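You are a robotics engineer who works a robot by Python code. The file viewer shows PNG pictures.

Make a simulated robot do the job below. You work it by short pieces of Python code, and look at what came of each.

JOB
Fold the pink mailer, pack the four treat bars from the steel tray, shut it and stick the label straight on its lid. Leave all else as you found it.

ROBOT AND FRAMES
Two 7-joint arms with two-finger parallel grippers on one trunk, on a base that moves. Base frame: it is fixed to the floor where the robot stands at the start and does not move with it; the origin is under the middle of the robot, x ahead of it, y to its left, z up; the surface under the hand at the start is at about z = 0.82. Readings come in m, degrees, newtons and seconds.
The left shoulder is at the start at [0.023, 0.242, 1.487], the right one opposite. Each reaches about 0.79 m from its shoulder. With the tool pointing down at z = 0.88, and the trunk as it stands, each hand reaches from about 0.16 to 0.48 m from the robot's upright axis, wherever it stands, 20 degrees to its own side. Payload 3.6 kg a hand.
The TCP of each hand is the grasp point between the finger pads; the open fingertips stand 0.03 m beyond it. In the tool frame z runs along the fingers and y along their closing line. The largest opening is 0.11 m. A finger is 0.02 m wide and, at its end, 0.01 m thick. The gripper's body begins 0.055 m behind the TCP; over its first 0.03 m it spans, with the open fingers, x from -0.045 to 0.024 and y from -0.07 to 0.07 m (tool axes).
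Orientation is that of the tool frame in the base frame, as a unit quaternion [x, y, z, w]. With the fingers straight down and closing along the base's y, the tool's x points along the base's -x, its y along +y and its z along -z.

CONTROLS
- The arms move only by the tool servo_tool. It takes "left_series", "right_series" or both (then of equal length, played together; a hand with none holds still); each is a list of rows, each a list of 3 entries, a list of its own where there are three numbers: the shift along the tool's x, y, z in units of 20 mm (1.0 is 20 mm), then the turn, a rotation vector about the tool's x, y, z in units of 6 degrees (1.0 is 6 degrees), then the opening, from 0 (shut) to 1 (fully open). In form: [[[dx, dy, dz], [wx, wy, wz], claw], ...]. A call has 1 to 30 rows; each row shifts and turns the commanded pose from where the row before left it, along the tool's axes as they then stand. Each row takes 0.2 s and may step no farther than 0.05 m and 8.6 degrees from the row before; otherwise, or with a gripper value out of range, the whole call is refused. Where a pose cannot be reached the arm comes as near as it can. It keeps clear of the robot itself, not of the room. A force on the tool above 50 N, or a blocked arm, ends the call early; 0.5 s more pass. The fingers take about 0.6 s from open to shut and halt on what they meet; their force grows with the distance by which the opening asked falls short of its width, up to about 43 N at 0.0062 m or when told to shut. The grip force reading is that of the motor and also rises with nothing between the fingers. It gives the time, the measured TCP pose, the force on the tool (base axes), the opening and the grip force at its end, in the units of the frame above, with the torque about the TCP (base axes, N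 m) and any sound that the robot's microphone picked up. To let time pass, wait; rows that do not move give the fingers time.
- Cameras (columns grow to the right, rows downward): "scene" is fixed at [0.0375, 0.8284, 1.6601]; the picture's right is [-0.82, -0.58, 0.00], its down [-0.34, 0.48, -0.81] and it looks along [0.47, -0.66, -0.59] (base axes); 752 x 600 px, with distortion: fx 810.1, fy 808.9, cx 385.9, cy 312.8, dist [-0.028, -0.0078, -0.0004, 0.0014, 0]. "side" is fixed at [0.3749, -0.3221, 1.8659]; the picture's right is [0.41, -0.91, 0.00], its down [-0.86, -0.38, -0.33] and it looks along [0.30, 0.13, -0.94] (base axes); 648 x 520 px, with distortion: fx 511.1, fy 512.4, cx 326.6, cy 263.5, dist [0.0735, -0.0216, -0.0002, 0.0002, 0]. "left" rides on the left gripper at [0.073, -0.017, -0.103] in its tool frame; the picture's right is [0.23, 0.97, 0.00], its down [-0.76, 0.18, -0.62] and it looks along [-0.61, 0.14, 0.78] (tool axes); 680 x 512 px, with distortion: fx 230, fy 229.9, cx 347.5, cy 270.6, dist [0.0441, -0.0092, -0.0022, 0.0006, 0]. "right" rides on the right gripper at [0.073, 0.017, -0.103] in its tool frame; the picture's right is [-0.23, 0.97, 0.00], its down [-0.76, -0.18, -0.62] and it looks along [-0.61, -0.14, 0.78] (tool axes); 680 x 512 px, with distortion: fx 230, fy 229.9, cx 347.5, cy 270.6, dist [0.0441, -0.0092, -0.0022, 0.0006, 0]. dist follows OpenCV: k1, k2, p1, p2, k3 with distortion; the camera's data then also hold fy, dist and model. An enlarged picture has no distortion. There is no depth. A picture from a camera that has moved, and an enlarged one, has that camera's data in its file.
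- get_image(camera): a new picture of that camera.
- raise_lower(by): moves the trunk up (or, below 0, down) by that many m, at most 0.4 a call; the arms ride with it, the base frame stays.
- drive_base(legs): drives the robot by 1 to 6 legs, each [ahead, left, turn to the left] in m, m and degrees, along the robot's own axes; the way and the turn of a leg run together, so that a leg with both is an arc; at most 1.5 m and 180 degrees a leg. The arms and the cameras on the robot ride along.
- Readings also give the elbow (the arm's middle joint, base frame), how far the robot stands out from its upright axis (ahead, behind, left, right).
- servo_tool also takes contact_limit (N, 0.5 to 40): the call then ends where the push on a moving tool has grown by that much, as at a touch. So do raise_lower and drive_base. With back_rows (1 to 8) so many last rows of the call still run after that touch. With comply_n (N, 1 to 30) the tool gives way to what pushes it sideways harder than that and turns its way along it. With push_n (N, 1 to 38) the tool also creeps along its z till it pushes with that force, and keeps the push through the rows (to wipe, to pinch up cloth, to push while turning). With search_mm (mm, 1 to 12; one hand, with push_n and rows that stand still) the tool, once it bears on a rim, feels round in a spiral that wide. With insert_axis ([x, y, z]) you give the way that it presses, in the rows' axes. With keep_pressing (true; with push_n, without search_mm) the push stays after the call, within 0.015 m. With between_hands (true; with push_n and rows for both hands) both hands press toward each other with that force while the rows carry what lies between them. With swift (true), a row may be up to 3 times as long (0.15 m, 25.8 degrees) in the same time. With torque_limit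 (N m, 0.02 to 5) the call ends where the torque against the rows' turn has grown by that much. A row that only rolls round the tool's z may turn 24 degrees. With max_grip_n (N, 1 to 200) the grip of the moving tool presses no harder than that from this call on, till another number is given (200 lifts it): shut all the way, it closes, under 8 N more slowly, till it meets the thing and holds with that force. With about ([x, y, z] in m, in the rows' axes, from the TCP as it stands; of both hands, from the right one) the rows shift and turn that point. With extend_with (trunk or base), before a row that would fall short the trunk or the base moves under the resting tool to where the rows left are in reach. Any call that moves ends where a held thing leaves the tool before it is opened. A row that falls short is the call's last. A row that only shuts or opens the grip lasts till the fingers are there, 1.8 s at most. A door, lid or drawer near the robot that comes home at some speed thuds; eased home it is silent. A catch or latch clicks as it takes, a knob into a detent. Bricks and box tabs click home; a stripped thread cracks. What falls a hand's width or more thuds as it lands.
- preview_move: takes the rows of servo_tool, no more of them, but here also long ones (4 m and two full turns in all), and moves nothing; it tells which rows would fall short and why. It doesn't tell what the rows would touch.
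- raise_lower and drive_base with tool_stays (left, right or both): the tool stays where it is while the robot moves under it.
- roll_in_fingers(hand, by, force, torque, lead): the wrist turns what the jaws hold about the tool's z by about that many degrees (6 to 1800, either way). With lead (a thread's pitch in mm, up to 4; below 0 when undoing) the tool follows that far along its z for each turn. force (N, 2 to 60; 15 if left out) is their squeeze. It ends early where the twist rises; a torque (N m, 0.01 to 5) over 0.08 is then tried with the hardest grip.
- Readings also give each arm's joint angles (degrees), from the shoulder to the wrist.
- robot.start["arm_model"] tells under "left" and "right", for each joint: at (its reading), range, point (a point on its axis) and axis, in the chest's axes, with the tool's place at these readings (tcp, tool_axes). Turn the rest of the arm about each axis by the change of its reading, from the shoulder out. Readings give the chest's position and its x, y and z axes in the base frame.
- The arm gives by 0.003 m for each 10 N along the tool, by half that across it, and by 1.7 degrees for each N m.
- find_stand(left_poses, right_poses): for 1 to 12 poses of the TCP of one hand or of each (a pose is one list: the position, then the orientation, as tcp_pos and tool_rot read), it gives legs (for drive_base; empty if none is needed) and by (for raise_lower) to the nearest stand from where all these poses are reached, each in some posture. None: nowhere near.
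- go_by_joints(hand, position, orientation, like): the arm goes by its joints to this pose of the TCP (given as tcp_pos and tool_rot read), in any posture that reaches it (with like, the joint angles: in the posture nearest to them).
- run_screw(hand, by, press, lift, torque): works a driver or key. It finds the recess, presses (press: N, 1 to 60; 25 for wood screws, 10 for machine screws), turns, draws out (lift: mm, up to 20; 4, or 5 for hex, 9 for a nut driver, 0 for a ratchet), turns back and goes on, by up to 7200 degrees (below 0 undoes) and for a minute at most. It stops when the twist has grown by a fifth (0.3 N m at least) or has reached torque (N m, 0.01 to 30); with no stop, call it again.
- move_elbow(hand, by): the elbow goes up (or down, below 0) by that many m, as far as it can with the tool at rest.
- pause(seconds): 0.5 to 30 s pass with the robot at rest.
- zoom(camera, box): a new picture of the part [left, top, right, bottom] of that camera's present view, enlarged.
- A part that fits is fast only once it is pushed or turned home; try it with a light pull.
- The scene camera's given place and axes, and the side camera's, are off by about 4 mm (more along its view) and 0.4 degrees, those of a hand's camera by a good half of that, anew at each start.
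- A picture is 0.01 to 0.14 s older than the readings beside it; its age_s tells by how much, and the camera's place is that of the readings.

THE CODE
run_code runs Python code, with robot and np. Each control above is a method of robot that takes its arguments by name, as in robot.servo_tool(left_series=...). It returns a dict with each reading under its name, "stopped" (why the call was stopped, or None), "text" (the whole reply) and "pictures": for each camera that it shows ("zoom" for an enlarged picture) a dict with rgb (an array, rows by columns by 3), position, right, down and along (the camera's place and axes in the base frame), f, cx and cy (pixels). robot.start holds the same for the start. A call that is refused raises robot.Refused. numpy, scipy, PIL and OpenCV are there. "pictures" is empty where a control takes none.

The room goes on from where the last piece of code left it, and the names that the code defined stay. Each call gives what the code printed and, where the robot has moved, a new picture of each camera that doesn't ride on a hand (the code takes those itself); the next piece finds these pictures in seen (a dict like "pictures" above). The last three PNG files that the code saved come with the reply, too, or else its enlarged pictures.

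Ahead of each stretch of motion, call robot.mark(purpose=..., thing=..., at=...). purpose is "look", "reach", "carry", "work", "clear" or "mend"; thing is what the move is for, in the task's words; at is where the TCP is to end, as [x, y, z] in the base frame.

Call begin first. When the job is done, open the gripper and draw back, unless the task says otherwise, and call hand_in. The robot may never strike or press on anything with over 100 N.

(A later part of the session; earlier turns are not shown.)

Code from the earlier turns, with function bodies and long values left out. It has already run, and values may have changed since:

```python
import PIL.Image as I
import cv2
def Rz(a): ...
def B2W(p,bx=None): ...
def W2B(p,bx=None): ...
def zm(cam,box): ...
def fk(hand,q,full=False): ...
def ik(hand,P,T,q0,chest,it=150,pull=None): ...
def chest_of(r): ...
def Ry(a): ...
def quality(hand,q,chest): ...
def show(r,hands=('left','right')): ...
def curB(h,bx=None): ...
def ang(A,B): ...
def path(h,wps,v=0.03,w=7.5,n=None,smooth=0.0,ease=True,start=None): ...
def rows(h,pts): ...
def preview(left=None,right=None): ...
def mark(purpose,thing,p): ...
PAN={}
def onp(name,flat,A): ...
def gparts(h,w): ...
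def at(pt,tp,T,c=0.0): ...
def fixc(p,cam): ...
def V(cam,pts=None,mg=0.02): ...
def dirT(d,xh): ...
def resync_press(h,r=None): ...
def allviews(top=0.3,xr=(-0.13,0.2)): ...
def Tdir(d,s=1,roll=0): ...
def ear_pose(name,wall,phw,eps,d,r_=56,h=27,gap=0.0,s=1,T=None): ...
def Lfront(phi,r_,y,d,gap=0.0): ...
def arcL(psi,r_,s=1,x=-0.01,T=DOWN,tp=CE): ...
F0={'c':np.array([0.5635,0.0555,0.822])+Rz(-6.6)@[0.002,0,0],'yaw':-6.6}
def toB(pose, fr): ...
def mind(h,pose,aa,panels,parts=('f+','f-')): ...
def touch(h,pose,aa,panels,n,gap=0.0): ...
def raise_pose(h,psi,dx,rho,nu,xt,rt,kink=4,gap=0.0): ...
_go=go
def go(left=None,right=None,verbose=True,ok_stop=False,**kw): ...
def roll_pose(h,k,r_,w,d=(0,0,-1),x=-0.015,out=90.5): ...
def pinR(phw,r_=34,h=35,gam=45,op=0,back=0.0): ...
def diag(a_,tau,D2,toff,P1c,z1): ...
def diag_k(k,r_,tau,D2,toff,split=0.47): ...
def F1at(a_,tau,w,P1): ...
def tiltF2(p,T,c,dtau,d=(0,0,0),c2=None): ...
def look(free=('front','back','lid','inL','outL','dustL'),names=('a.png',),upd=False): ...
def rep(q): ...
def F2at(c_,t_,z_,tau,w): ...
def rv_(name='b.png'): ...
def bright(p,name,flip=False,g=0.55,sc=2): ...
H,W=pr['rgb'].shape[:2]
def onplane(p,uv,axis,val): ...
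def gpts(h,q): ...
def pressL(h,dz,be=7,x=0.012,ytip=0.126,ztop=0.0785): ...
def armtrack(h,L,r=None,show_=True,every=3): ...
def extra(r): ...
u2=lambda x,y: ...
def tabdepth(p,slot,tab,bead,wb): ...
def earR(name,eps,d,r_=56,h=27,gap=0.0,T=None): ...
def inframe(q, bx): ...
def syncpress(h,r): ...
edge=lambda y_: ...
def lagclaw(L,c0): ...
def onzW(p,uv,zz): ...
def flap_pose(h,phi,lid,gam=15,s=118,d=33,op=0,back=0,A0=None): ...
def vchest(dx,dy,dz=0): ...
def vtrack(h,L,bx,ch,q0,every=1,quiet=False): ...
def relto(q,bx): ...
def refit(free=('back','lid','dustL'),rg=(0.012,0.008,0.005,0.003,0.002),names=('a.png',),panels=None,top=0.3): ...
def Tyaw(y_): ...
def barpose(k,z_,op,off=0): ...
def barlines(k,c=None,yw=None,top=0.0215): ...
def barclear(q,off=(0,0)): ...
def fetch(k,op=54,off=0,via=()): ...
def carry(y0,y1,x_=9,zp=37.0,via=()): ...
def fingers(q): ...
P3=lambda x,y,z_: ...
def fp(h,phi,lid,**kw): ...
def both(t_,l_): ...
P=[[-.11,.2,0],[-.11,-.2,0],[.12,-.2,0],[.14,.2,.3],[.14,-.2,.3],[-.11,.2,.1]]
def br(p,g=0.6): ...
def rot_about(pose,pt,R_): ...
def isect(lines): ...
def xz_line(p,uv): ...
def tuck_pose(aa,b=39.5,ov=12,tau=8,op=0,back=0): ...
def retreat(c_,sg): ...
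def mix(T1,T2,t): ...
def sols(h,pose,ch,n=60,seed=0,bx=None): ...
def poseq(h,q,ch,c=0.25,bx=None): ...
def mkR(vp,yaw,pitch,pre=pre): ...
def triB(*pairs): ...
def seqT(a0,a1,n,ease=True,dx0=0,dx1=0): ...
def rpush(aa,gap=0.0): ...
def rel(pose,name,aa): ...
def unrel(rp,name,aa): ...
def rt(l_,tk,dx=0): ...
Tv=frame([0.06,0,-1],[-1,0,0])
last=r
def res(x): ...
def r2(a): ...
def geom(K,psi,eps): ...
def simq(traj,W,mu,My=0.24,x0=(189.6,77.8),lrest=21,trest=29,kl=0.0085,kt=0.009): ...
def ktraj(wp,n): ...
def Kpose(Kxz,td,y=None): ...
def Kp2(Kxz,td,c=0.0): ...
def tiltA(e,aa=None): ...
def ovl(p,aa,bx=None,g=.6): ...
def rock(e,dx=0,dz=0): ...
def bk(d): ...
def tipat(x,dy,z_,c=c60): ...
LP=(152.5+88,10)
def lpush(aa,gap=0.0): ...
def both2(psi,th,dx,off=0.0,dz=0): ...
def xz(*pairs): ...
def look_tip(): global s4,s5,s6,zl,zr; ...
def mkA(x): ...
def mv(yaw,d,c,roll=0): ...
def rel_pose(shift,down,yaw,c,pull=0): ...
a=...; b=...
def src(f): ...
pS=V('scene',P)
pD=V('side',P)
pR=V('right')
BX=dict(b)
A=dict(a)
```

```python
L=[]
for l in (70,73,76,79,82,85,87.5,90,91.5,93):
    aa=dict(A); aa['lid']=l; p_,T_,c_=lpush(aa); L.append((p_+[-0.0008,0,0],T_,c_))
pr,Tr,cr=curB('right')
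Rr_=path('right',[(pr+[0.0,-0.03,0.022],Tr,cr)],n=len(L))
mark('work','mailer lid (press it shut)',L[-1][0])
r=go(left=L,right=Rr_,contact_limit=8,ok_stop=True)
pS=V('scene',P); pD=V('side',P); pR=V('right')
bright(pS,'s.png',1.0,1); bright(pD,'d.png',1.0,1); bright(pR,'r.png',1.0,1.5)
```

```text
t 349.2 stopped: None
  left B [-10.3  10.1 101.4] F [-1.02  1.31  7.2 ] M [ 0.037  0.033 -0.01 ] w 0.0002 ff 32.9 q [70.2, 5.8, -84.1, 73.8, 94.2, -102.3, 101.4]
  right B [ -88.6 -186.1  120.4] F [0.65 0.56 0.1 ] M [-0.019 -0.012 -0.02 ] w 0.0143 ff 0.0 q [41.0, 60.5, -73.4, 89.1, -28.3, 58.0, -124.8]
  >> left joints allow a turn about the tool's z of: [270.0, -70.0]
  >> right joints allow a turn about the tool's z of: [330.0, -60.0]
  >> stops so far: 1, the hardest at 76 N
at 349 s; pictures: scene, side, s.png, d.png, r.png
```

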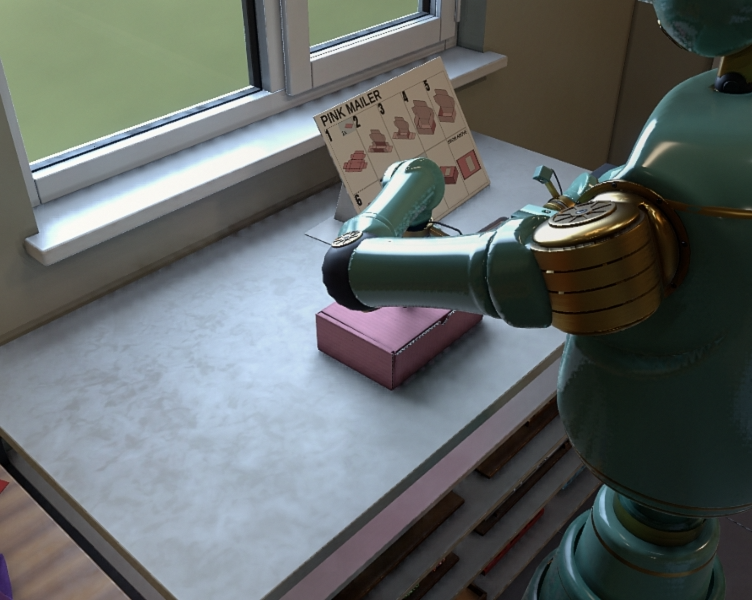

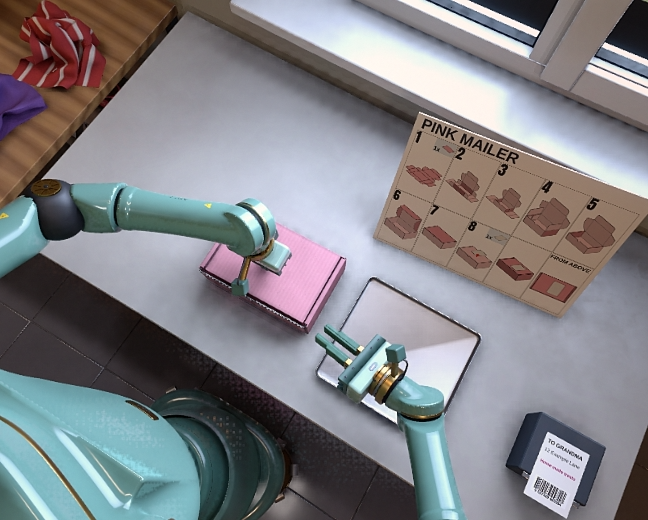

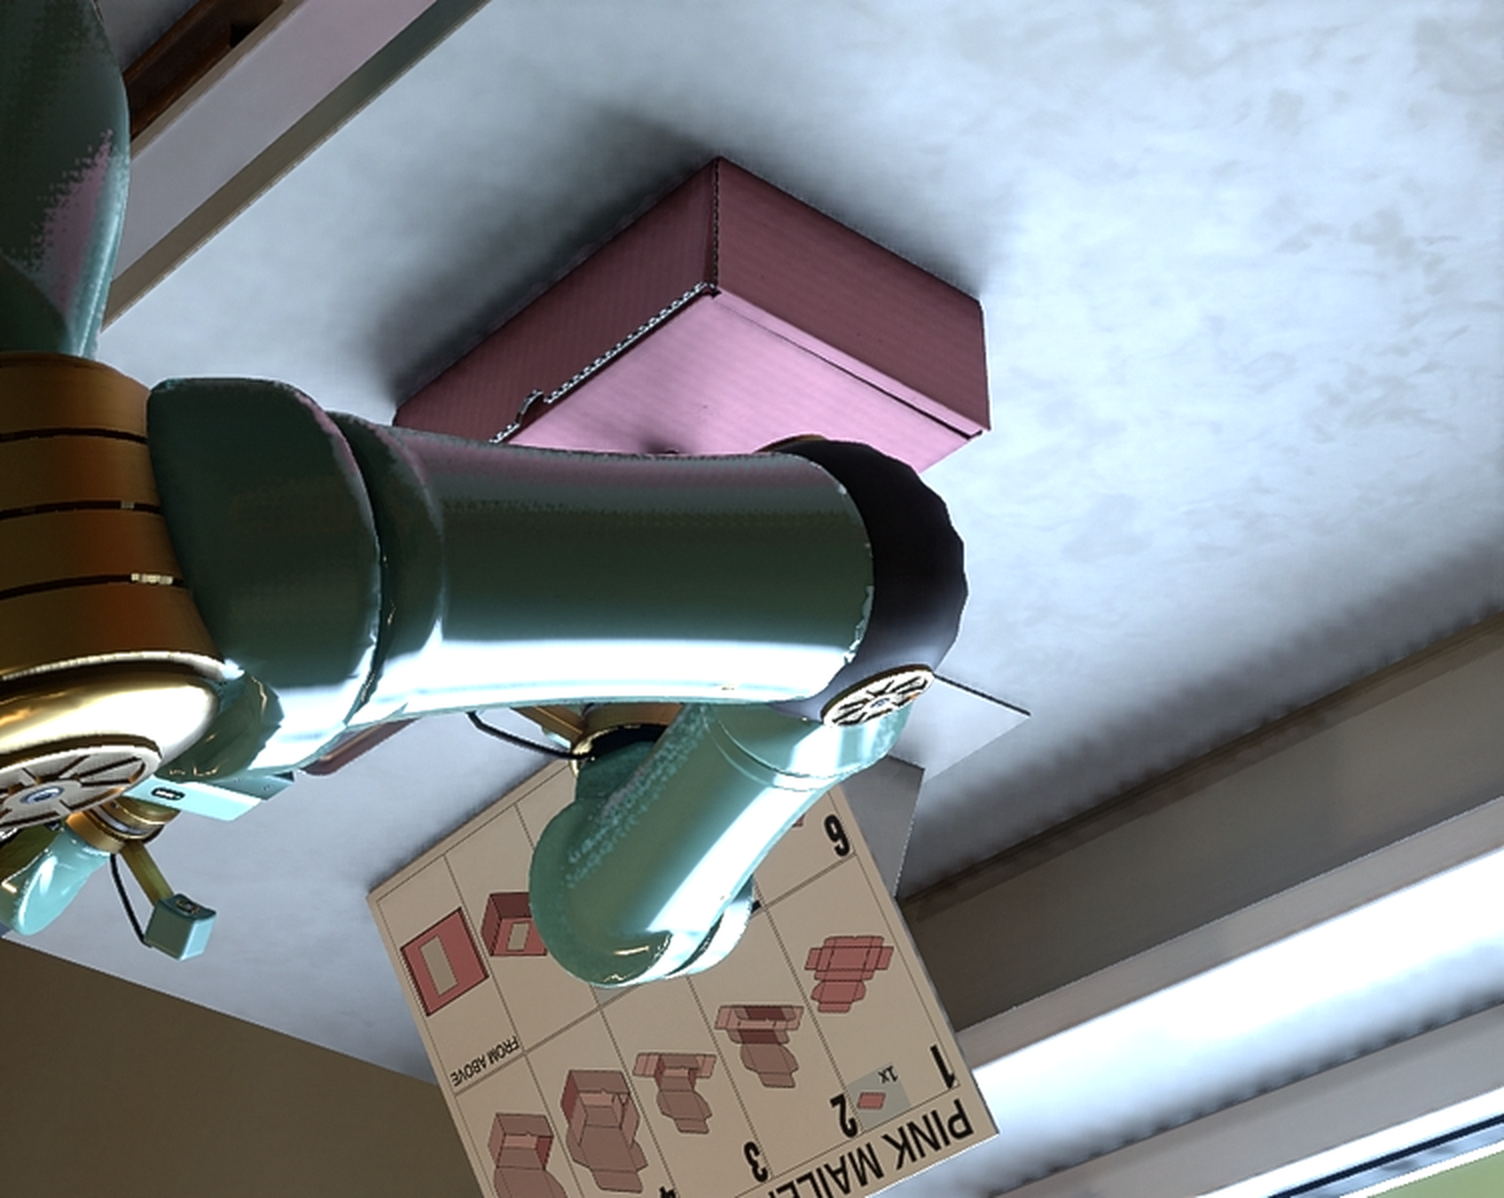

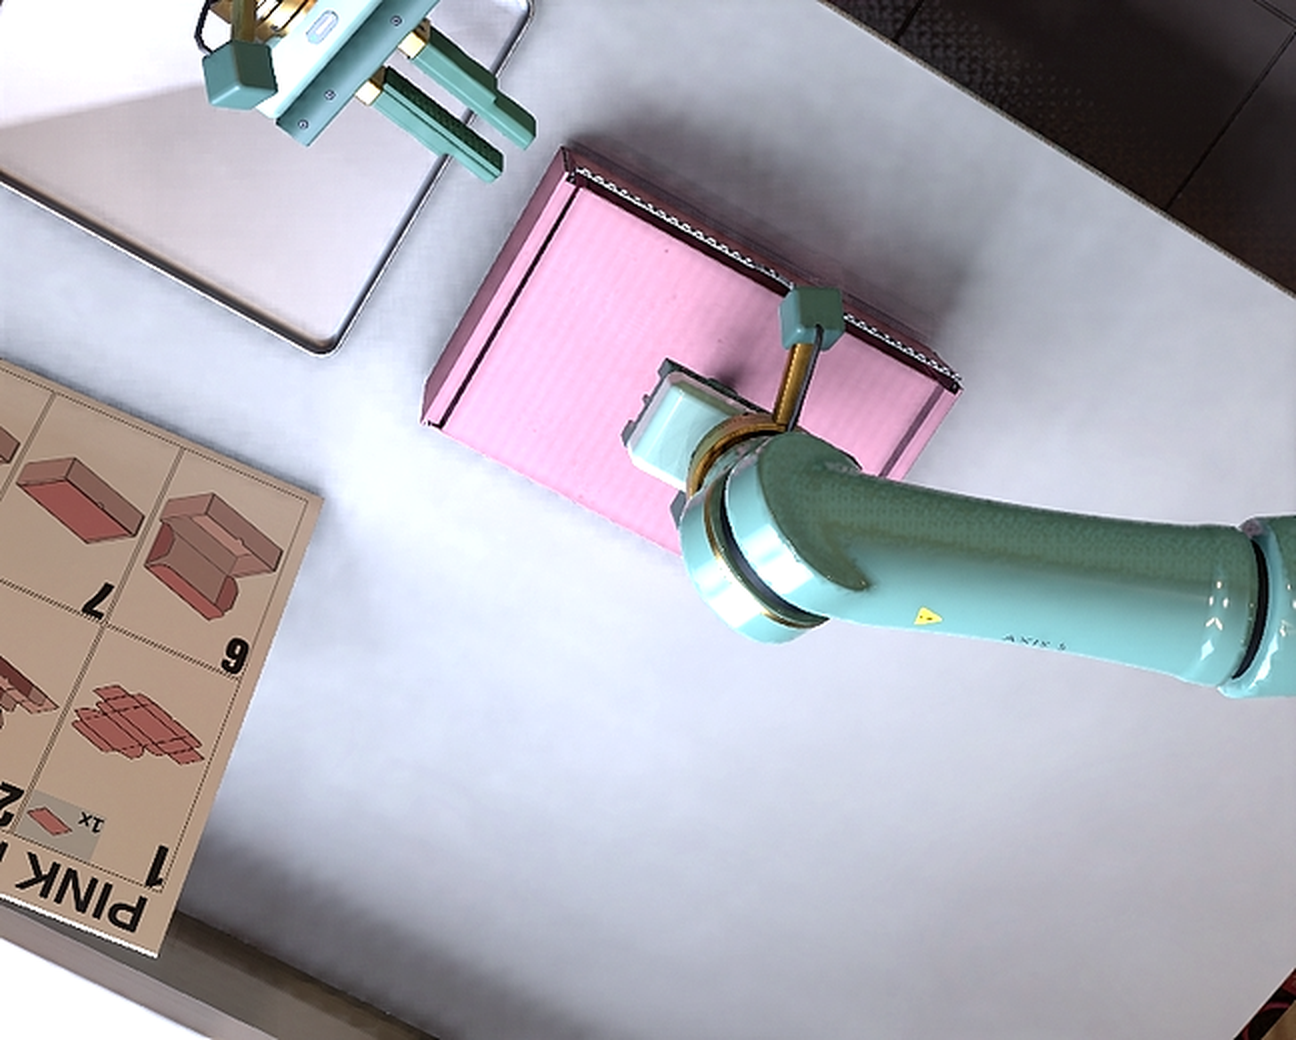

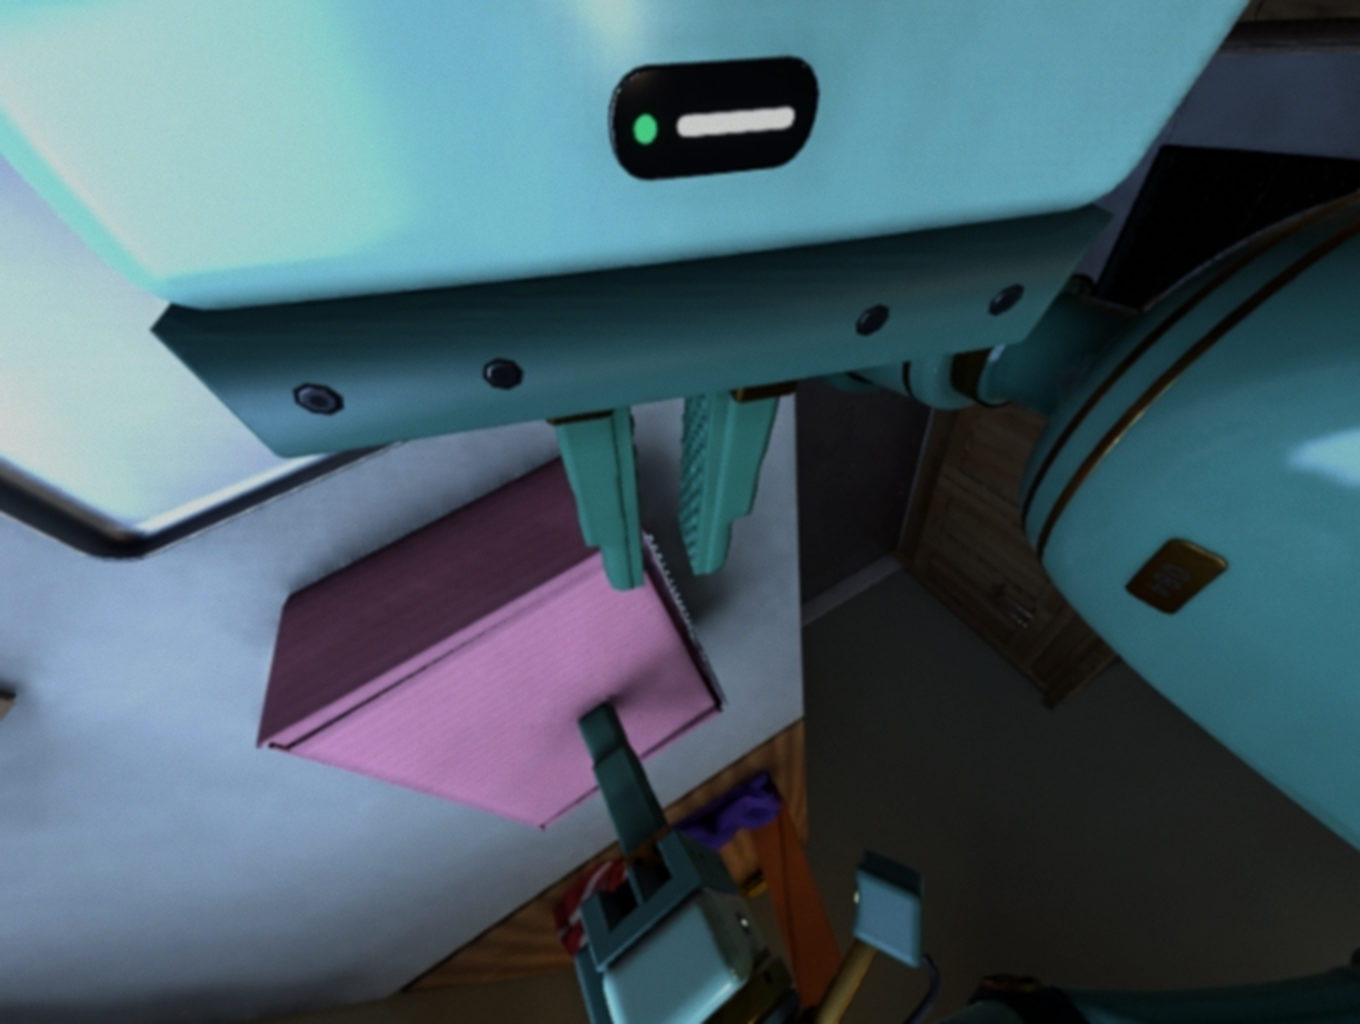

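```python
pc=zm('side',[420,215,600,325]); bright(pc,'c.png',1.0,1)
pl=fixc(zm('side',[490,400,620,520]),'side'); bright(pl,'l.png',1.0,1)
print(pc['rgb'].shape,pl['rgb'].shape)
print(F0, last['robot x, y, heading'] if 'robot x, y, heading' in last else [k for k in last if 'robot' in k])
```

```text
(520, 648, 3) (520, 648, 3)
{'c': array([0.564, 0.054, 0.822]), 'yaw': -6.6} [0.1532, -0.0076, -6.8]
at 349 s; pictures: c.png, l.png
```

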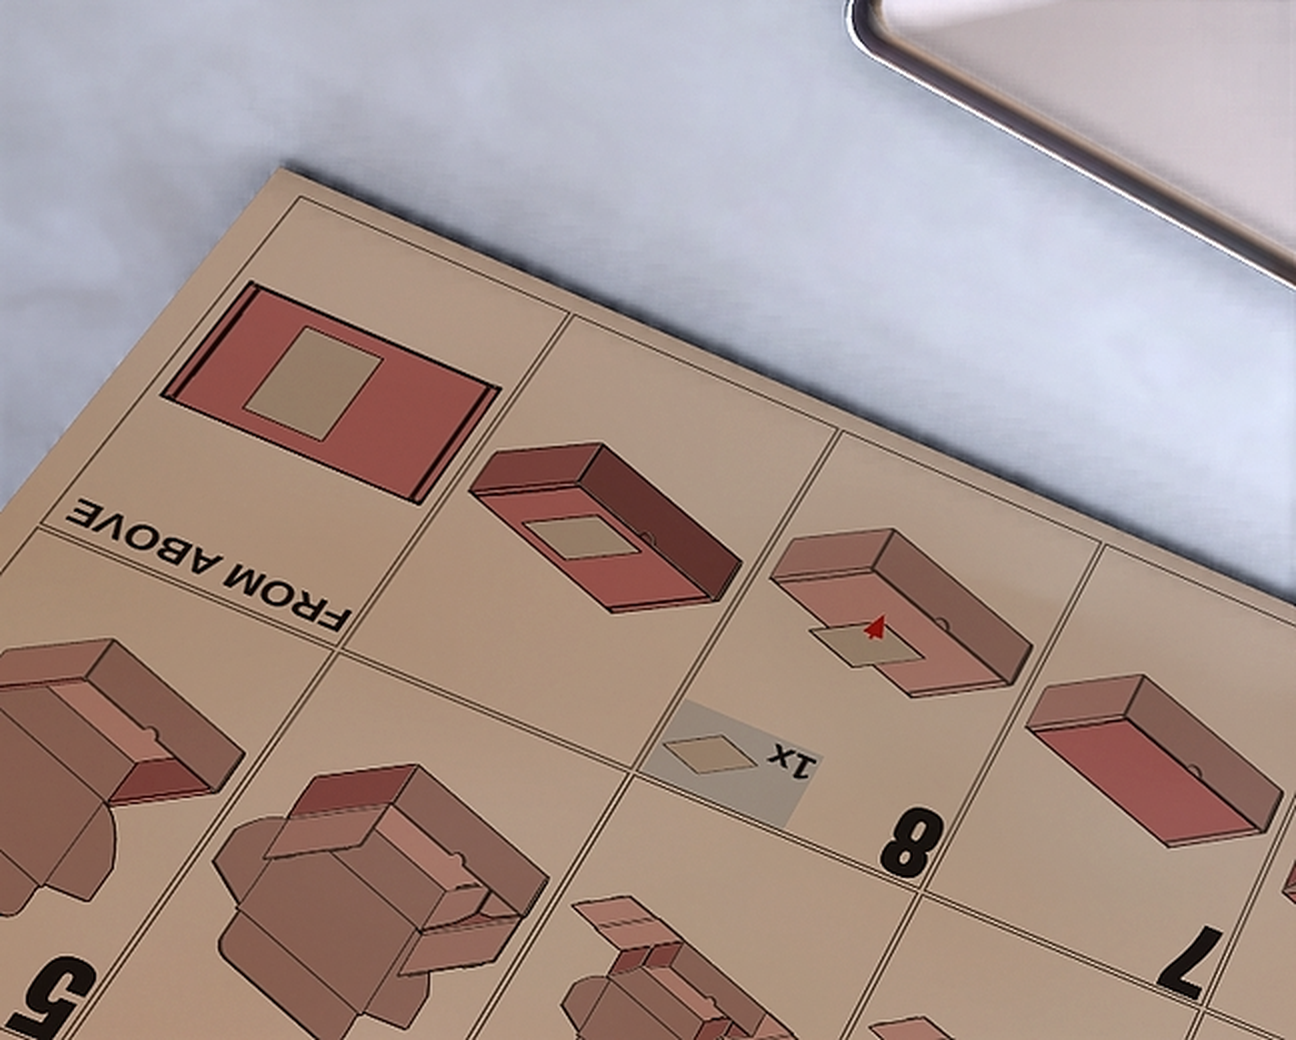

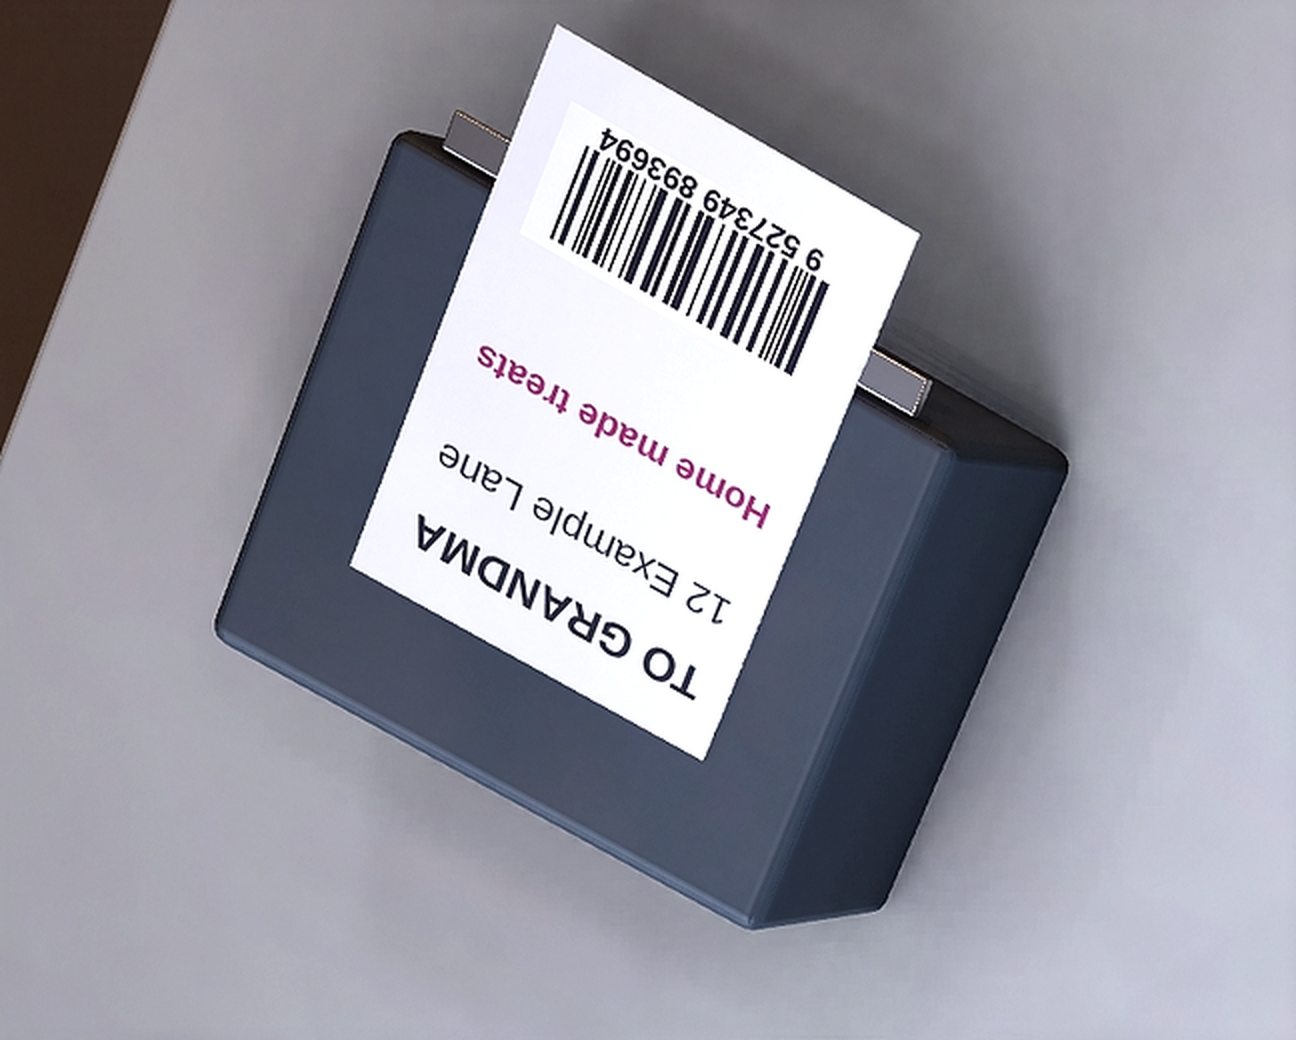

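```python
pc2=zm('side',[520,255,590,315]); 
im=pc2['rgb']; I.fromarray(im).resize((1296,1040),I.LANCZOS).save('c.png'); print(pc2['f'])
```

```text
4487.0
at 349 s; pictures: c.png
```

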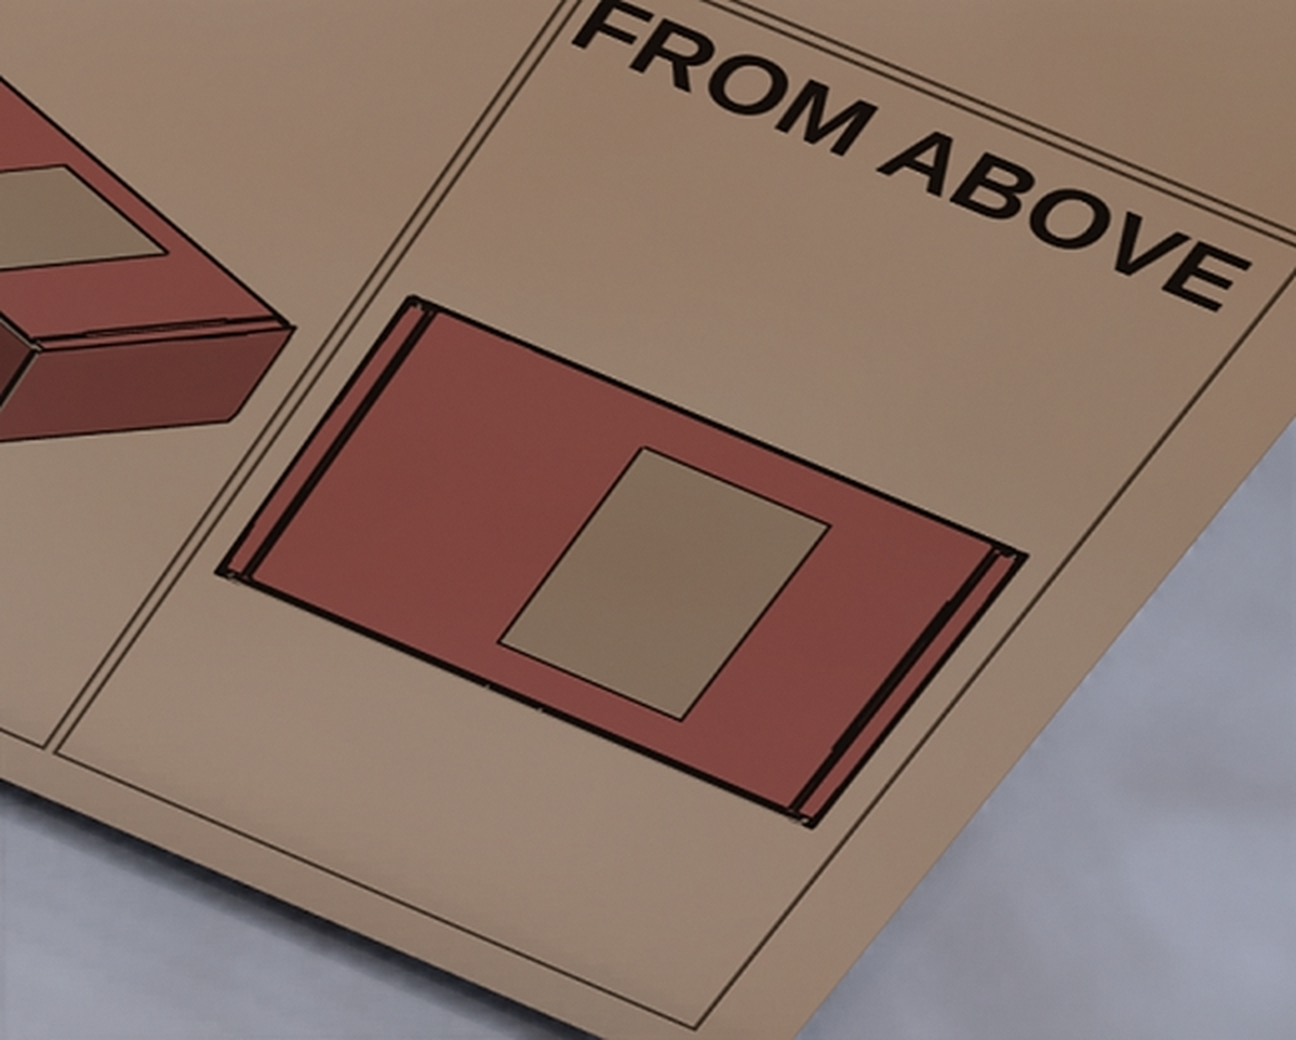

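```python
print({k:(PAN[k]['pts'][:,:2]*1000).round(1).tolist() for k in ('base','outL','topL')})
srcp=np.float32([[410,297],[1027,556],[812,826],[217,572]])
dst=np.float32([[80.5,126],[80.5,-126],[-80.5,-126],[-80.5,126]])
Hm=cv2.getPerspectiveTransform(srcp,dst)
q_=cv2.perspectiveTransform(np.float32([[[643,447],[830,526],[682,720],[498,641]]]),Hm)[0]
print(q_.round(1), q_.mean(0))
print(cv2.perspectiveTransform(np.float32([[[435,313],[992,548],[789,806],[254,577]]]),Hm)[0].round(1))
# label corners (rotated x2 picture -> zoom px)
def unb(uv,p,sc=2): 
    h_,w_=p['rgb'].shape[:2]; return np.array([w_-1-(uv[0]+0.5)/sc+0.5, h_-1-(uv[1]+0.5)/sc+0.5])
LC=[(557,24),(920,234),(705,760),(349,566)]
for zz in (0.885,0.893,0.90):
    Q=np.array([W2B(onzW(pl,unb(u,pl),zz),F0)*1000 for u in LC]); print(zz,Q.round(1).tolist(),[round(float(np.linalg.norm(Q[i]-Q[(i+1)%4])),1) for i in range(4)])
for nm,u in dict(botFL=(1067,462),botBL=(885,907)).items(): print(nm,W2B(onzW(pl,unb(u,pl),0.8203),F0)*1000)
for nm,u in dict(tFL=(953,452),tBL=(755,926),tBR=(218,633),tFR=(400,132),barL1=(931,381),barL2=(917,413),barR1=(457,111),barR2=(444,147)).items(): print(nm,[(W2B(onzW(pl,unb(u,pl),zz),F0)*1000).round(1) for zz in (0.885,0.893)])
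```

```text
{'base': [[-79.0, -123.0], [79.5, -123.0], [79.5, 123.0], [-79.0, 123.0]], 'outL': [[-80.0, 123.0], [-80.0, 196.5], [80.5, 196.5], [80.5, 123.0]], 'topL': [[-76.0, 196.5], [-76.0, 202.5], [76.5, 202.5], [76.5, 196.5]]}
[[ 57.7  18. ]
 [ 57.5 -58.7]
 [-57.3 -59.1]
 [-57.   18.4]] [  0.208 -20.338]
[[  78.1  114.4]
 [  77.6 -113.5]
 [ -75.8 -113.8]
 [ -75.5  112.7]]
0.885 [[-36.1, -803.8, 63.0], [-37.3, -727.1, 63.0], [77.5, -725.3, 63.0], [79.3, -802.4, 63.0]] [76.7, 114.8, 77.1, 115.4]
0.893 [[-37.0, -800.5, 71.0], [-38.1, -724.4, 71.0], [75.7, -722.6, 71.0], [77.5, -799.1, 71.0]] [76.0, 113.9, 76.5, 114.4]
0.9 [[-37.7, -797.6, 78.0], [-38.9, -722.1, 78.0], [74.1, -720.3, 78.0], [75.9, -796.2, 78.0]] [75.5, 113.0, 75.9, 113.6]
botFL [  -4.594 -703.481   -1.7  ]
botBL [ 100.792 -700.419   -1.7  ]
tFL [array([  -3.2, -705.1,   63. ]), array([  -4.4, -702.6,   71. ])]
tBL [array([ 103. , -703.5,   63. ]), array([ 101., -701.,   71.])]
tBR [array([ 105.1, -820.8,   63. ]), array([ 103. , -817.3,   71. ])]
tFR [array([  -2.1, -823.2,   63. ]), array([  -3.3, -819.7,   71. ])]
barL1 [array([ -13.3, -714.3,   63. ]), array([ -14.4, -711.7,   71. ])]
barL2 [array([  -6.3, -714.3,   63. ]), array([  -7.4, -711.7,   71. ])]
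barR1 [array([ -11.4, -814.9,   63. ]), array([ -12.5, -811.5,   71. ])]
barR2 [array([  -4. , -814.7,   63. ]), array([  -5.1, -811.3,   71. ])]
at 349 s; pictures: none, as the robot has not moved
```

```python
def F2B(p): return W2B(B2W(np.array(p,float),F0))
dyF=F0['yaw']-BX['yaw']; print('F0 yaw in box',dyF,'box in F0',W2B(BX['c'],F0))
ch=chest_of(last); print(ch[0], 'shoulder', W2B(fk('right',last['right_joint angles'],True)[3][1]@ch[1].T+ch[0],F0))
def Th(yaw=0,pitch=0,cam=1):
    T=np.array([[0,0,1],[cam,0,0],[0,cam,0]],float)
    return Rz(yaw)@Ry(pitch)@T
print(Th(0,10).round(2))
for cam in (1,-1):
  for yaw in (0,-15):
    Tg=Th(dyF+0.8+yaw,0,cam); tip=F2B([-0.019,-0.762,0.070])
    G=at(tip,[0,0,.03],Tg,0.2); pre=(G[0]-Tg[:,2]*0.05,Tg,0.2)
    L=path('right',[(pre[0]+[0,0.08,0.04],Tg,0.2),pre,G],v=0.04,w=7,smooth=1.5)
    Tpl=Th(yaw,6,cam); Pl=at([-0.039,-0.02,0.087],[0,0,.03],Tpl,0)
    L2=path('right',[(G[0]+[-0.02,0,0.05],Tg,0),(Pl[0]+[0,0,0.04],Tpl,0),Pl],start=G,v=0.04)
    print('cam',cam,'yaw',yaw,len(L),len(L2))
    o=vtrack('right',L+L2,BX,ch,last['right_joint angles'],every=5)
```

```text
F0 yaw in box -1.5064170372889274 box in F0 [ 0.093 -0.13   0.   ]
[ 0.184 -0.011  1.272] shoulder [-0.351 -0.35   0.449]
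[[ 0.    0.17  0.98]
 [ 1.    0.    0.  ]
 [ 0.    0.98 -0.17]]
cam 1 yaw 0 22 19
  0 [  40.   63.  -73.   91.  -28.   55. -125.] err 0.0 margin 47 body 307 elbow [-354. -477.  319.]
  5 [  19.   83.  -60.  106.   -3.   32. -161.] err 0.1 margin 11 body 326 elbow [-429. -516.  391.]
  10 [ -49.   58.   20.  108.  -28.   24. -169.] err 0.1 margin 3 body 332 elbow [-567. -476.  335.]
  15 [ -22.   11.   51.  100.  -99.   60. -169.] err 40.7 margin 3 body 151 elbow [-570. -286.  170.]
  20 [ -15.   19.   51.   78.  -99.   49. -169.] err 115.8 margin 3 body 187 elbow [-534. -330.  172.]
  25 [ -18.   13.   48.   96.  -99.   49. -169.] err 68.1 margin 3 body 156 elbow [-549. -296.  165.]
  30 [ -27.    5.   23.  117.  -96.   21. -169.] err 13.2 margin 3 body 118 elbow [-589. -245.  171.]
  35 [ -25.  -18.    0.  120. -129.   13. -164.] err 0.1 margin 5 body -25 elbow [-567. -109.  176.]
  40 [ -18.  -20.  -15.   99. -161.   -9. -128.] err 17.4 margin 3 body -65 elbow [-535.  -93.  170.]
cam 1 yaw -15 23 19
  0 [  40.   63.  -73.   92.  -28.   55. -125.] err 0.0 margin 47 body 306 elbow [-354. -477.  320.]
  5 [  20.   83.  -60.  110.   -3.   23. -152.] err 0.0 margin 20 body 314 elbow [-428. -516.  392.]
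  10 [ -53.   63.   18.  117.  -11.    4. -169.] err 0.0 margin 3 body 317 elbow [-556. -488.  354.]
  15 [ -39.   25.   31.  110.  -61.   16. -169.] err 0.0 margin 3 body 229 elbow [-629. -348.  232.]
  20 [ -23.   14.   44.   90.  -85.   27. -169.] err 75.5 margin 3 body 166 elbow [-570. -301.  174.]
  25 [ -21.   16.   44.   96.  -85.   27. -169.] err 41.9 margin 3 body 171 elbow [-561. -308.  173.]
  30 [ -25.    0.   23.  117.  -93.    8. -169.] err 0.0 margin 3 body 91 elbow [-582. -219.  165.]
  35 [ -25.  -20.    1.  118. -161.   -2. -125.] err 11.9 margin 3 body -34 elbow [-567.  -99.  180.]
  40 [ -19.  -20.  -15.   97. -161.  -20. -122.] err 63.9 margin 3 body -67 elbow [-536.  -92.  171.]
  41 [ -18.  -20.  -14.   94. -161.  -22. -120.] err 61.0 margin 3 body -66 elbow [-531.  -93.  169.]
cam -1 yaw 0 21 19
  0 [  39.   62.  -72.   89.  -25.   59. -126.] err 0.0 margin 46 body 308 elbow [-354. -474.  312.]
  5 [  17.   70.  -64.   85.    3.   75. -139.] err 0.0 margin 33 body 335 elbow [-417. -494.  324.]
  10 [   3.   76.  -64.   83.   28.   90. -138.] err 0.0 margin 34 body 359 elbow [-448. -505.  346.]
  15 [  -4.   83.  -68.   84.   53.   94. -122.] err 0.0 margin 50 body 368 elbow [-457. -514.  380.]
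  20 [  9.  68. -68.  48.  48.  83. -90.] err 0.0 margin 46 body 344 elbow [-436. -489.  310.]
  25 [   1.   85.  -65.   95.   68.   80. -122.] err 0.0 margin 49 body 370 elbow [-450. -517.  396.]
  30 [   5.   70.  -62.  119.   86.   73. -163.] err 0.0 margin 9 body 207 elbow [-444. -493.  317.]
  35 [ -24.  -20.   -5.  117.   40.   -8. -146.] err 0.2 margin 3 body -44 elbow [-562.  -96.  179.]
  39 [-16. -15. -23.  99. -99. -21.   1.] err 0.0 margin 8 body -51 elbow [-526. -117.  159.]
cam -1 yaw -15 22 19
  0 [  39.   62.  -72.   89.  -25.   59. -126.] err 0.0 margin 46 body 307 elbow [-355. -474.  312.]
  5 [  14.   68.  -61.   87.    7.   72. -144.] err 0.0 margin 28 body 323 elbow [-421. -490.  315.]
  10 [  -1.   72.  -58.   88.   34.   87. -149.] err 0.0 margin 23 body 342 elbow [-455. -499.  330.]
  15 [ -10.   79.  -59.   95.   62.   96. -143.] err 0.0 margin 29 body 336 elbow [-465. -510.  366.]
  20 [  -3.   73.  -59.   69.   71.   80. -112.] err 0.1 margin 60 body 354 elbow [-458. -500.  335.]
  25 [  -6.   84.  -57.   98.   82.   85. -133.] err 0.0 margin 39 body 359 elbow [-454. -517.  391.]
  30 [ -23.   -8.   22.  119.   79.  -11. -161.] err 0.1 margin 11 body 42 elbow [-571. -171.  162.]
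  35 [ -24.  -20.   -7.  114.   53.   13. -169.] err 11.4 margin 3 body -48 elbow [-563.  -95.  179.]
  40 [ -14.  -20.  -23.   88.   39.   39. -169.] err 25.0 margin 3 body -76 elbow [-512.  -90.  166.]
at 349 s; pictures: none, as the robot has not moved
```

```python
def best(h,pose,ch,k=6,n=150):
    S=sols(h,pose,ch,n=n); o=[]
    for q in S:
        m,col,el=quality(h,q,ch); o.append((min(m,40)+min(col*1000,60)*0.5,q,m,col,el))
    o.sort(key=lambda t:-t[0]); seenk=[]
    for s_,q,m,col,el in o:
        if any(np.abs(q-u).max()<25 for u in seenk): continue
        seenk.append(q); print('   ',q.round(0),'m',round(m),'body',round(col*1000),'el',(W2B(el)*1000).round(0))
        if len(seenk)>=k: break
for cam in (1,-1):
  for yaw in (0,20):
    Tg=Th(dyF+0.8+yaw,0,cam); G=at(F2B([-0.019,-0.762,0.070]),[0,0,.03],Tg,0.2)
    Tpl=Th(yaw,6,cam); Pl=at([-0.039,-0.02,0.087],[0,0,.03],Tpl,0)
    print('cam',cam,'yaw',yaw,'pick'); best('right',G,ch,4); print(' place'); best('right',Pl,ch,4)
```

```text
cam 1 yaw 0 pick
    [ 20.  69. -87.  48.  56.  88.  87.] m 46 body 347 el [-421. -491.  316.]
    [ 24.  69. -96.  48. -67. -91. -41.] m 46 body 348 el [-414. -491.  318.]
    [  7.  68. -63.  48. -87. -82. -42.] m 46 body 343 el [-440. -488.  308.]
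    [-12.  45.  15.  48. -21.  64. 122.] m 46 body 289 el [-490. -434.  235.]
 place
    [ 31.  21. -87. 100.  93.  96. -21.] m 44 body 58 el [-317. -295.  178.]
    [  42.   20. -101.   99.  -15. -108. -131.] m 41 body 58 el [-271. -293.  206.]
    [  53.   17. -114.   99.   99.  120.  -18.] m 33 body 58 el [-229. -278.  237.]
    [ 10.  15. -61.  99.  89.  70. -22.] m 38 body 45 el [-409. -265.  143.]
cam 1 yaw 20 pick
 place
    [  1.  20. -45. 105. 104.  29. -16.] m 39 body 83 el [-451. -294.  147.]
    [ 21.  31. -72. 105. 101.  54.  -8.] m 39 body 97 el [-366. -348.  181.]
    [ 41.  33. -97. 105. 101.  74.  -3.] m 39 body 97 el [-291. -357.  224.]
    [  49.   31. -107.  105.  -32.  -81. -135.] m 37 body 97 el [-265. -352.  241.]
cam -1 yaw 0 pick
    [ 13.  69. -75.  48.  51.  85. -91.] m 46 body 346 el [-431. -490.  312.]
    [-12.  57. -13.  48.  13.  67. -74.] m 46 body 319 el [-481. -465.  272.]
    [ -4.  34.  41.  48. -63.  71. -45.] m 46 body 251 el [-470. -397.  199.]
    [  28.   69. -102.   48.   61.   93.  -95.] m 45 body 349 el [-409. -491.  319.]
 place
    [ 32.  21. -88.  99. -27. -97.  38.] m 44 body 58 el [-312. -295.  181.]
    [  9.  14. -60.  99. -54. -69.  16.] m 37 body 44 el [-414. -262.  142.]
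    [  57.   15. -118.   99.    7. -124.   69.] m 29 body 58 el [-218. -271.  248.]
    [ 25.  20. -80.  99.  92.  89. 158.] m 14 body 58 el [-341. -291.  167.]
cam -1 yaw 20 pick
 place
    [  8.  25. -54. 105. -58. -39.   8.] m 39 body 93 el [-420. -320.  157.]
    [ 29.  33. -82. 105. -45. -63.  28.] m 39 body 97 el [-334. -356.  198.]
    [  51.   31. -109.  105.  -30.  -84.   47.] m 38 body 97 el [-257. -350.  246.]
    [ -7.  10. -33. 105. -58. -16. -21.] m 33 body 60 el [-488. -248.  140.]
at 349 s; pictures: none, as the robot has not moved
```

```python
Tg=Th(dyF+0.8,0,1)
tipG=F2B([-0.020,-0.762,0.070])
G=at(tipG,[0,0,.03],Tg,0.25)
PRE=(G[0]-Tg[:,2]*0.055+[0,0,0.012],Tg,0.25)
q0=np.array(last['right_joint angles'],float)
qe,e=ik('right',B2W(PRE[0]),Rz(BX['yaw'])@PRE[1],[20,69,-85,60,-67,-91,-41],ch); print(qe.round(0),e,quality('right',qe,ch))
for i,t in enumerate(np.linspace(0,1,11)):
    q=q0+(qe-q0)*t; p,T,c=poseq('right',q,ch); g=gpts('right',(p,T,c)) if False else None
    print(round(t,1),q.round(0),(p*1000).round(0),T[:,2].round(2),T[:,0].round(2))
L=path('right',[(PRE[0]+[0,0.08,0.05],Tg,0.25),PRE],v=0.04,w=7,smooth=1.5); print(len(L))
_=preview(right=L)
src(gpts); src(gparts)
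```

```text
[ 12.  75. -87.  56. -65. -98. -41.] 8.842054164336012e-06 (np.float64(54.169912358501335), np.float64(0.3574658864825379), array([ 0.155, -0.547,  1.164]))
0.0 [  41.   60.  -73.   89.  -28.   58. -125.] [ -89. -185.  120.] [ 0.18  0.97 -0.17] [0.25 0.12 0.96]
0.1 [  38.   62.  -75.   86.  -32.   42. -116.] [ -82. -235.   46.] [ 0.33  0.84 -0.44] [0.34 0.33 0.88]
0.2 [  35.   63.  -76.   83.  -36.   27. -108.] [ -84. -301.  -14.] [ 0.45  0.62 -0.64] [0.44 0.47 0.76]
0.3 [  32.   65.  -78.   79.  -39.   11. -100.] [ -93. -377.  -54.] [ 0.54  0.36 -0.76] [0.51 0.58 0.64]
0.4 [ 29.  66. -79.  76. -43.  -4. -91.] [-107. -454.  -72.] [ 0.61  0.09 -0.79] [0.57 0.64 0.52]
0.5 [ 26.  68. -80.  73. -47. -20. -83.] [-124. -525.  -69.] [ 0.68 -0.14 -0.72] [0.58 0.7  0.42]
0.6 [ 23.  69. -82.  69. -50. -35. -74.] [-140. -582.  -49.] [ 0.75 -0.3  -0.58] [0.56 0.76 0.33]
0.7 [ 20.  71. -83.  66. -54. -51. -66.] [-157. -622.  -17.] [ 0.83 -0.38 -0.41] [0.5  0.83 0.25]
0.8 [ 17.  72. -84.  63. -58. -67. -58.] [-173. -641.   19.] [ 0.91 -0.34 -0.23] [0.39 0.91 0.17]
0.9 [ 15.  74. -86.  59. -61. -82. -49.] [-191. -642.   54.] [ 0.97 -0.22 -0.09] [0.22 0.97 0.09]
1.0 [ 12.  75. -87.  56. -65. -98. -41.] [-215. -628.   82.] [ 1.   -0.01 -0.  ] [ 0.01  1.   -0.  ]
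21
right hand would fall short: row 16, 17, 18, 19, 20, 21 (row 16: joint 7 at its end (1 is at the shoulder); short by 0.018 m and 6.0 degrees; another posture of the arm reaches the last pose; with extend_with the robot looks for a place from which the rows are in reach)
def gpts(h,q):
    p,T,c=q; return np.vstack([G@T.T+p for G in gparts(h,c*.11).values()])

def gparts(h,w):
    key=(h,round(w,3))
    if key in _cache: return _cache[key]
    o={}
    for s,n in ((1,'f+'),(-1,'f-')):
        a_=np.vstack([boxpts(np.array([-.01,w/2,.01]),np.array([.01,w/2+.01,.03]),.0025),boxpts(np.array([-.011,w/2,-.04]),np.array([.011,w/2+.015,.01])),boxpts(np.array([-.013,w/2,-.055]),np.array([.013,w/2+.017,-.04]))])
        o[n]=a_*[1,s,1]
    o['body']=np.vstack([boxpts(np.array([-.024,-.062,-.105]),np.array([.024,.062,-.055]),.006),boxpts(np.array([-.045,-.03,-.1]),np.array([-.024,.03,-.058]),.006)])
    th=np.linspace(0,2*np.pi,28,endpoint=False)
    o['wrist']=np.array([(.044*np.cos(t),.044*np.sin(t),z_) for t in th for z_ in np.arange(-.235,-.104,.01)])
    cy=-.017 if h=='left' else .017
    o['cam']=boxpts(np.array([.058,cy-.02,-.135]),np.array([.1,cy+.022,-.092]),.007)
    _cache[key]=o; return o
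at 349 s; pictures: scene, side
```

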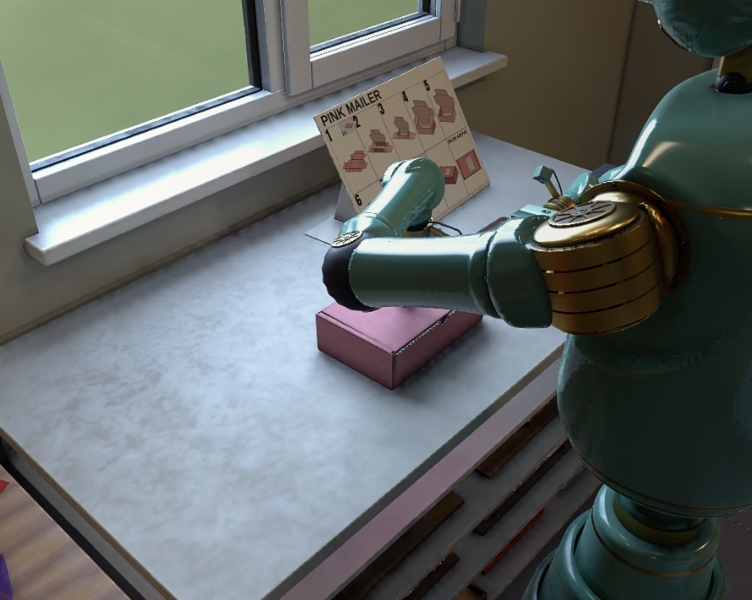

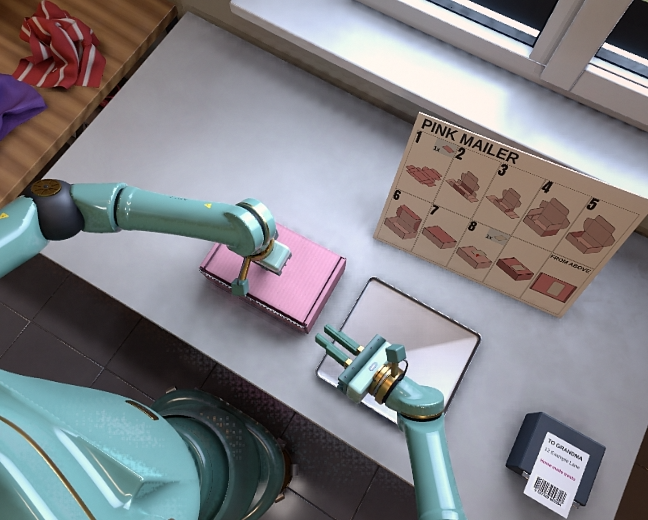

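```python
from scipy.optimize import minimize
from scipy.interpolate import CubicSpline
c0=curB('right')
def qpath(qm,tm=0.42,n=41):
    cs=CubicSpline([0,tm,1],[q0,qm,qe],bc_type='natural'); return [cs(t) for t in np.linspace(0,1,n)]
def cost(x,zmin=0.125):
    qm=np.r_[x[:5],0,x[5]]; Q=qpath(qm,n=15); Ps=[poseq('right',q,ch) for q in Q]
    c=0
    for a_,b_ in zip(Ps[:-1],Ps[1:]): c+=(np.linalg.norm(a_[0]-b_[0])/0.04)**2+(ang(a_[1],b_[1])/7.5)**2
    for i,(p,T,_) in enumerate(Ps[1:-3]): c+=1e5*max(0,zmin-p[2])**2
    c+=sum((np.abs(np.diff(Q,axis=0))**2).sum(1))/1500
    return c
s_=minimize(cost,[20,85,-70,100,-40,-100],method='Nelder-Mead',options=dict(maxiter=1500,xatol=0.2,fatol=0.01)); print(s_.x.round(0),s_.fun)
qm=np.r_[s_.x[:5],0,s_.x[5]]
for q in qpath(qm,n=11):
    p,T,c=poseq('right',q,ch); print(q.round(0),(p*1000).round(0),T[:,2].round(2),T[:,0].round(2), (W2B(quality('right',q,ch)[2])*1000).round(0))
```

```text
[   8.   95.  -43.  120.  -44. -100.] 41.827539879600344
[  41.   60.  -73.   89.  -28.   58. -125.] [ -89. -185.  120.] [ 0.18  0.97 -0.17] [0.25 0.12 0.96] [-345. -469.  310.]
[  32.   71.  -63.  100.  -32.   45. -120.] [-105. -229.  128.] [ 0.31  0.89 -0.33] [0.19 0.28 0.94] [-389. -497.  342.]
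[  23.   81.  -54.  110.  -36.   31. -115.] [-114. -266.  144.] [ 0.42  0.77 -0.47] [0.13 0.47 0.88] [-419. -514.  384.]
[  15.   89.  -47.  117.  -40.   18. -109.] [-114. -297.  159.] [ 0.54  0.63 -0.56] [0.08 0.63 0.78] [-434. -521.  425.]
[   9.   94.  -43.  120.  -44.    3. -102.] [-104. -332.  169.] [ 0.66  0.47 -0.59] [0.07 0.74 0.66] [-438. -522.  454.]
[  6.  97. -44. 118. -47. -12. -94.] [ -90. -384.  168.] [ 0.78  0.28 -0.56] [0.11 0.82 0.56] [-438. -521.  465.]
[  4.  96. -48. 112. -51. -28. -85.] [ -84. -457.  158.] [ 0.88  0.06 -0.46] [0.19 0.86 0.48] [-439. -522.  460.]
[  5.  93. -55. 101. -55. -45. -74.] [ -99. -537.  141.] [ 0.93 -0.14 -0.33] [0.27 0.88 0.39] [-442. -522.  441.]
[  6.  88. -64.  88. -58. -63. -64.] [-134. -602.  122.] [ 0.95 -0.25 -0.18] [0.29 0.91 0.28] [-445. -520.  412.]
[  9.  82. -75.  72. -61. -80. -52.] [-177. -634.  102.] [ 0.98 -0.22 -0.05] [0.22 0.96 0.14] [-446. -514.  377.]
[ 12.  75. -87.  56. -65. -98. -41.] [-215. -628.   82.] [ 1.   -0.01 -0.  ] [ 0.01  1.   -0.  ] [-444. -503.  342.]
at 349 s; pictures: none, as the robot has not moved
```

```python
def arc_rows(qm,n=20,c1=0.25):
    cs=CubicSpline([0,0.42,1],[q0,qm,qe],bc_type='natural')
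    W=[poseq('right',cs(t),ch) for t in np.linspace(0,1,41)]
    d0=c0[0]-W[0][0]; W=[(p+d0*(1-i/40),T,c0[2]+(c1-c0[2])*min(1,i/10)) for i,(p,T,_) in enumerate(W)]
    return path('right',W[1:],v=0.042,w=7.8)
L=arc_rows(qm); print(len(L))
_=preview(right=L)
Tpl=Th(0,6,1); Pl=at([-0.039,-0.02,0.087],[0,0,.03],Tpl,0)
_=preview(right=L+[G,(G[0]+[-0.03,0,0.04],Tg,0),(Pl[0]+[0,0,0.04],Tpl,0),Pl])
o=vtrack('right',L,BX,ch,q0,every=2)
```

```text
20
every row is in reach
every row is in reach
  0 [  40.   64.  -73.   92.  -28.   54. -125.] err 0.0 margin 47 body 307 elbow [-357. -480.  322.]
  2 [  38.   76.  -72.  104.  -27.   39. -123.] err 0.0 margin 40 body 311 elbow [-393. -506.  368.]
  4 [  39.   85.  -72.  113.  -30.   25. -118.] err 0.1 margin 31 body 317 elbow [-421. -518.  409.]
  6 [  40.   91.  -73.  119.  -44.   12. -104.] err 0.2 margin 25 body 328 elbow [-440. -522.  438.]
  8 [  8.  96. -44. 120. -49.  -5. -94.] err 0.2 margin 24 body 340 elbow [-439. -521.  464.]
  10 [  9.  96. -50. 115. -50. -21. -89.] err 0.1 margin 29 body 356 elbow [-441. -522.  463.]
  12 [  9.  94. -56. 106. -53. -37. -79.] err 0.1 margin 38 body 372 elbow [-443. -522.  450.]
  14 [  7.  91. -61.  94. -56. -54. -69.] err 0.0 margin 50 body 375 elbow [-444. -521.  427.]
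  16 [  2.  84. -65.  77. -62. -74. -56.] err 0.1 margin 63 body 370 elbow [-449. -516.  387.]
  18 [ -1.  76. -67.  60. -71. -90. -45.] err 0.1 margin 58 body 359 elbow [-458. -505.  346.]
  19 [ -1.  74. -68.  56. -74. -93. -42.] err 0.0 margin 54 body 356 elbow [-459. -502.  338.]
at 349 s; pictures: scene, side
```

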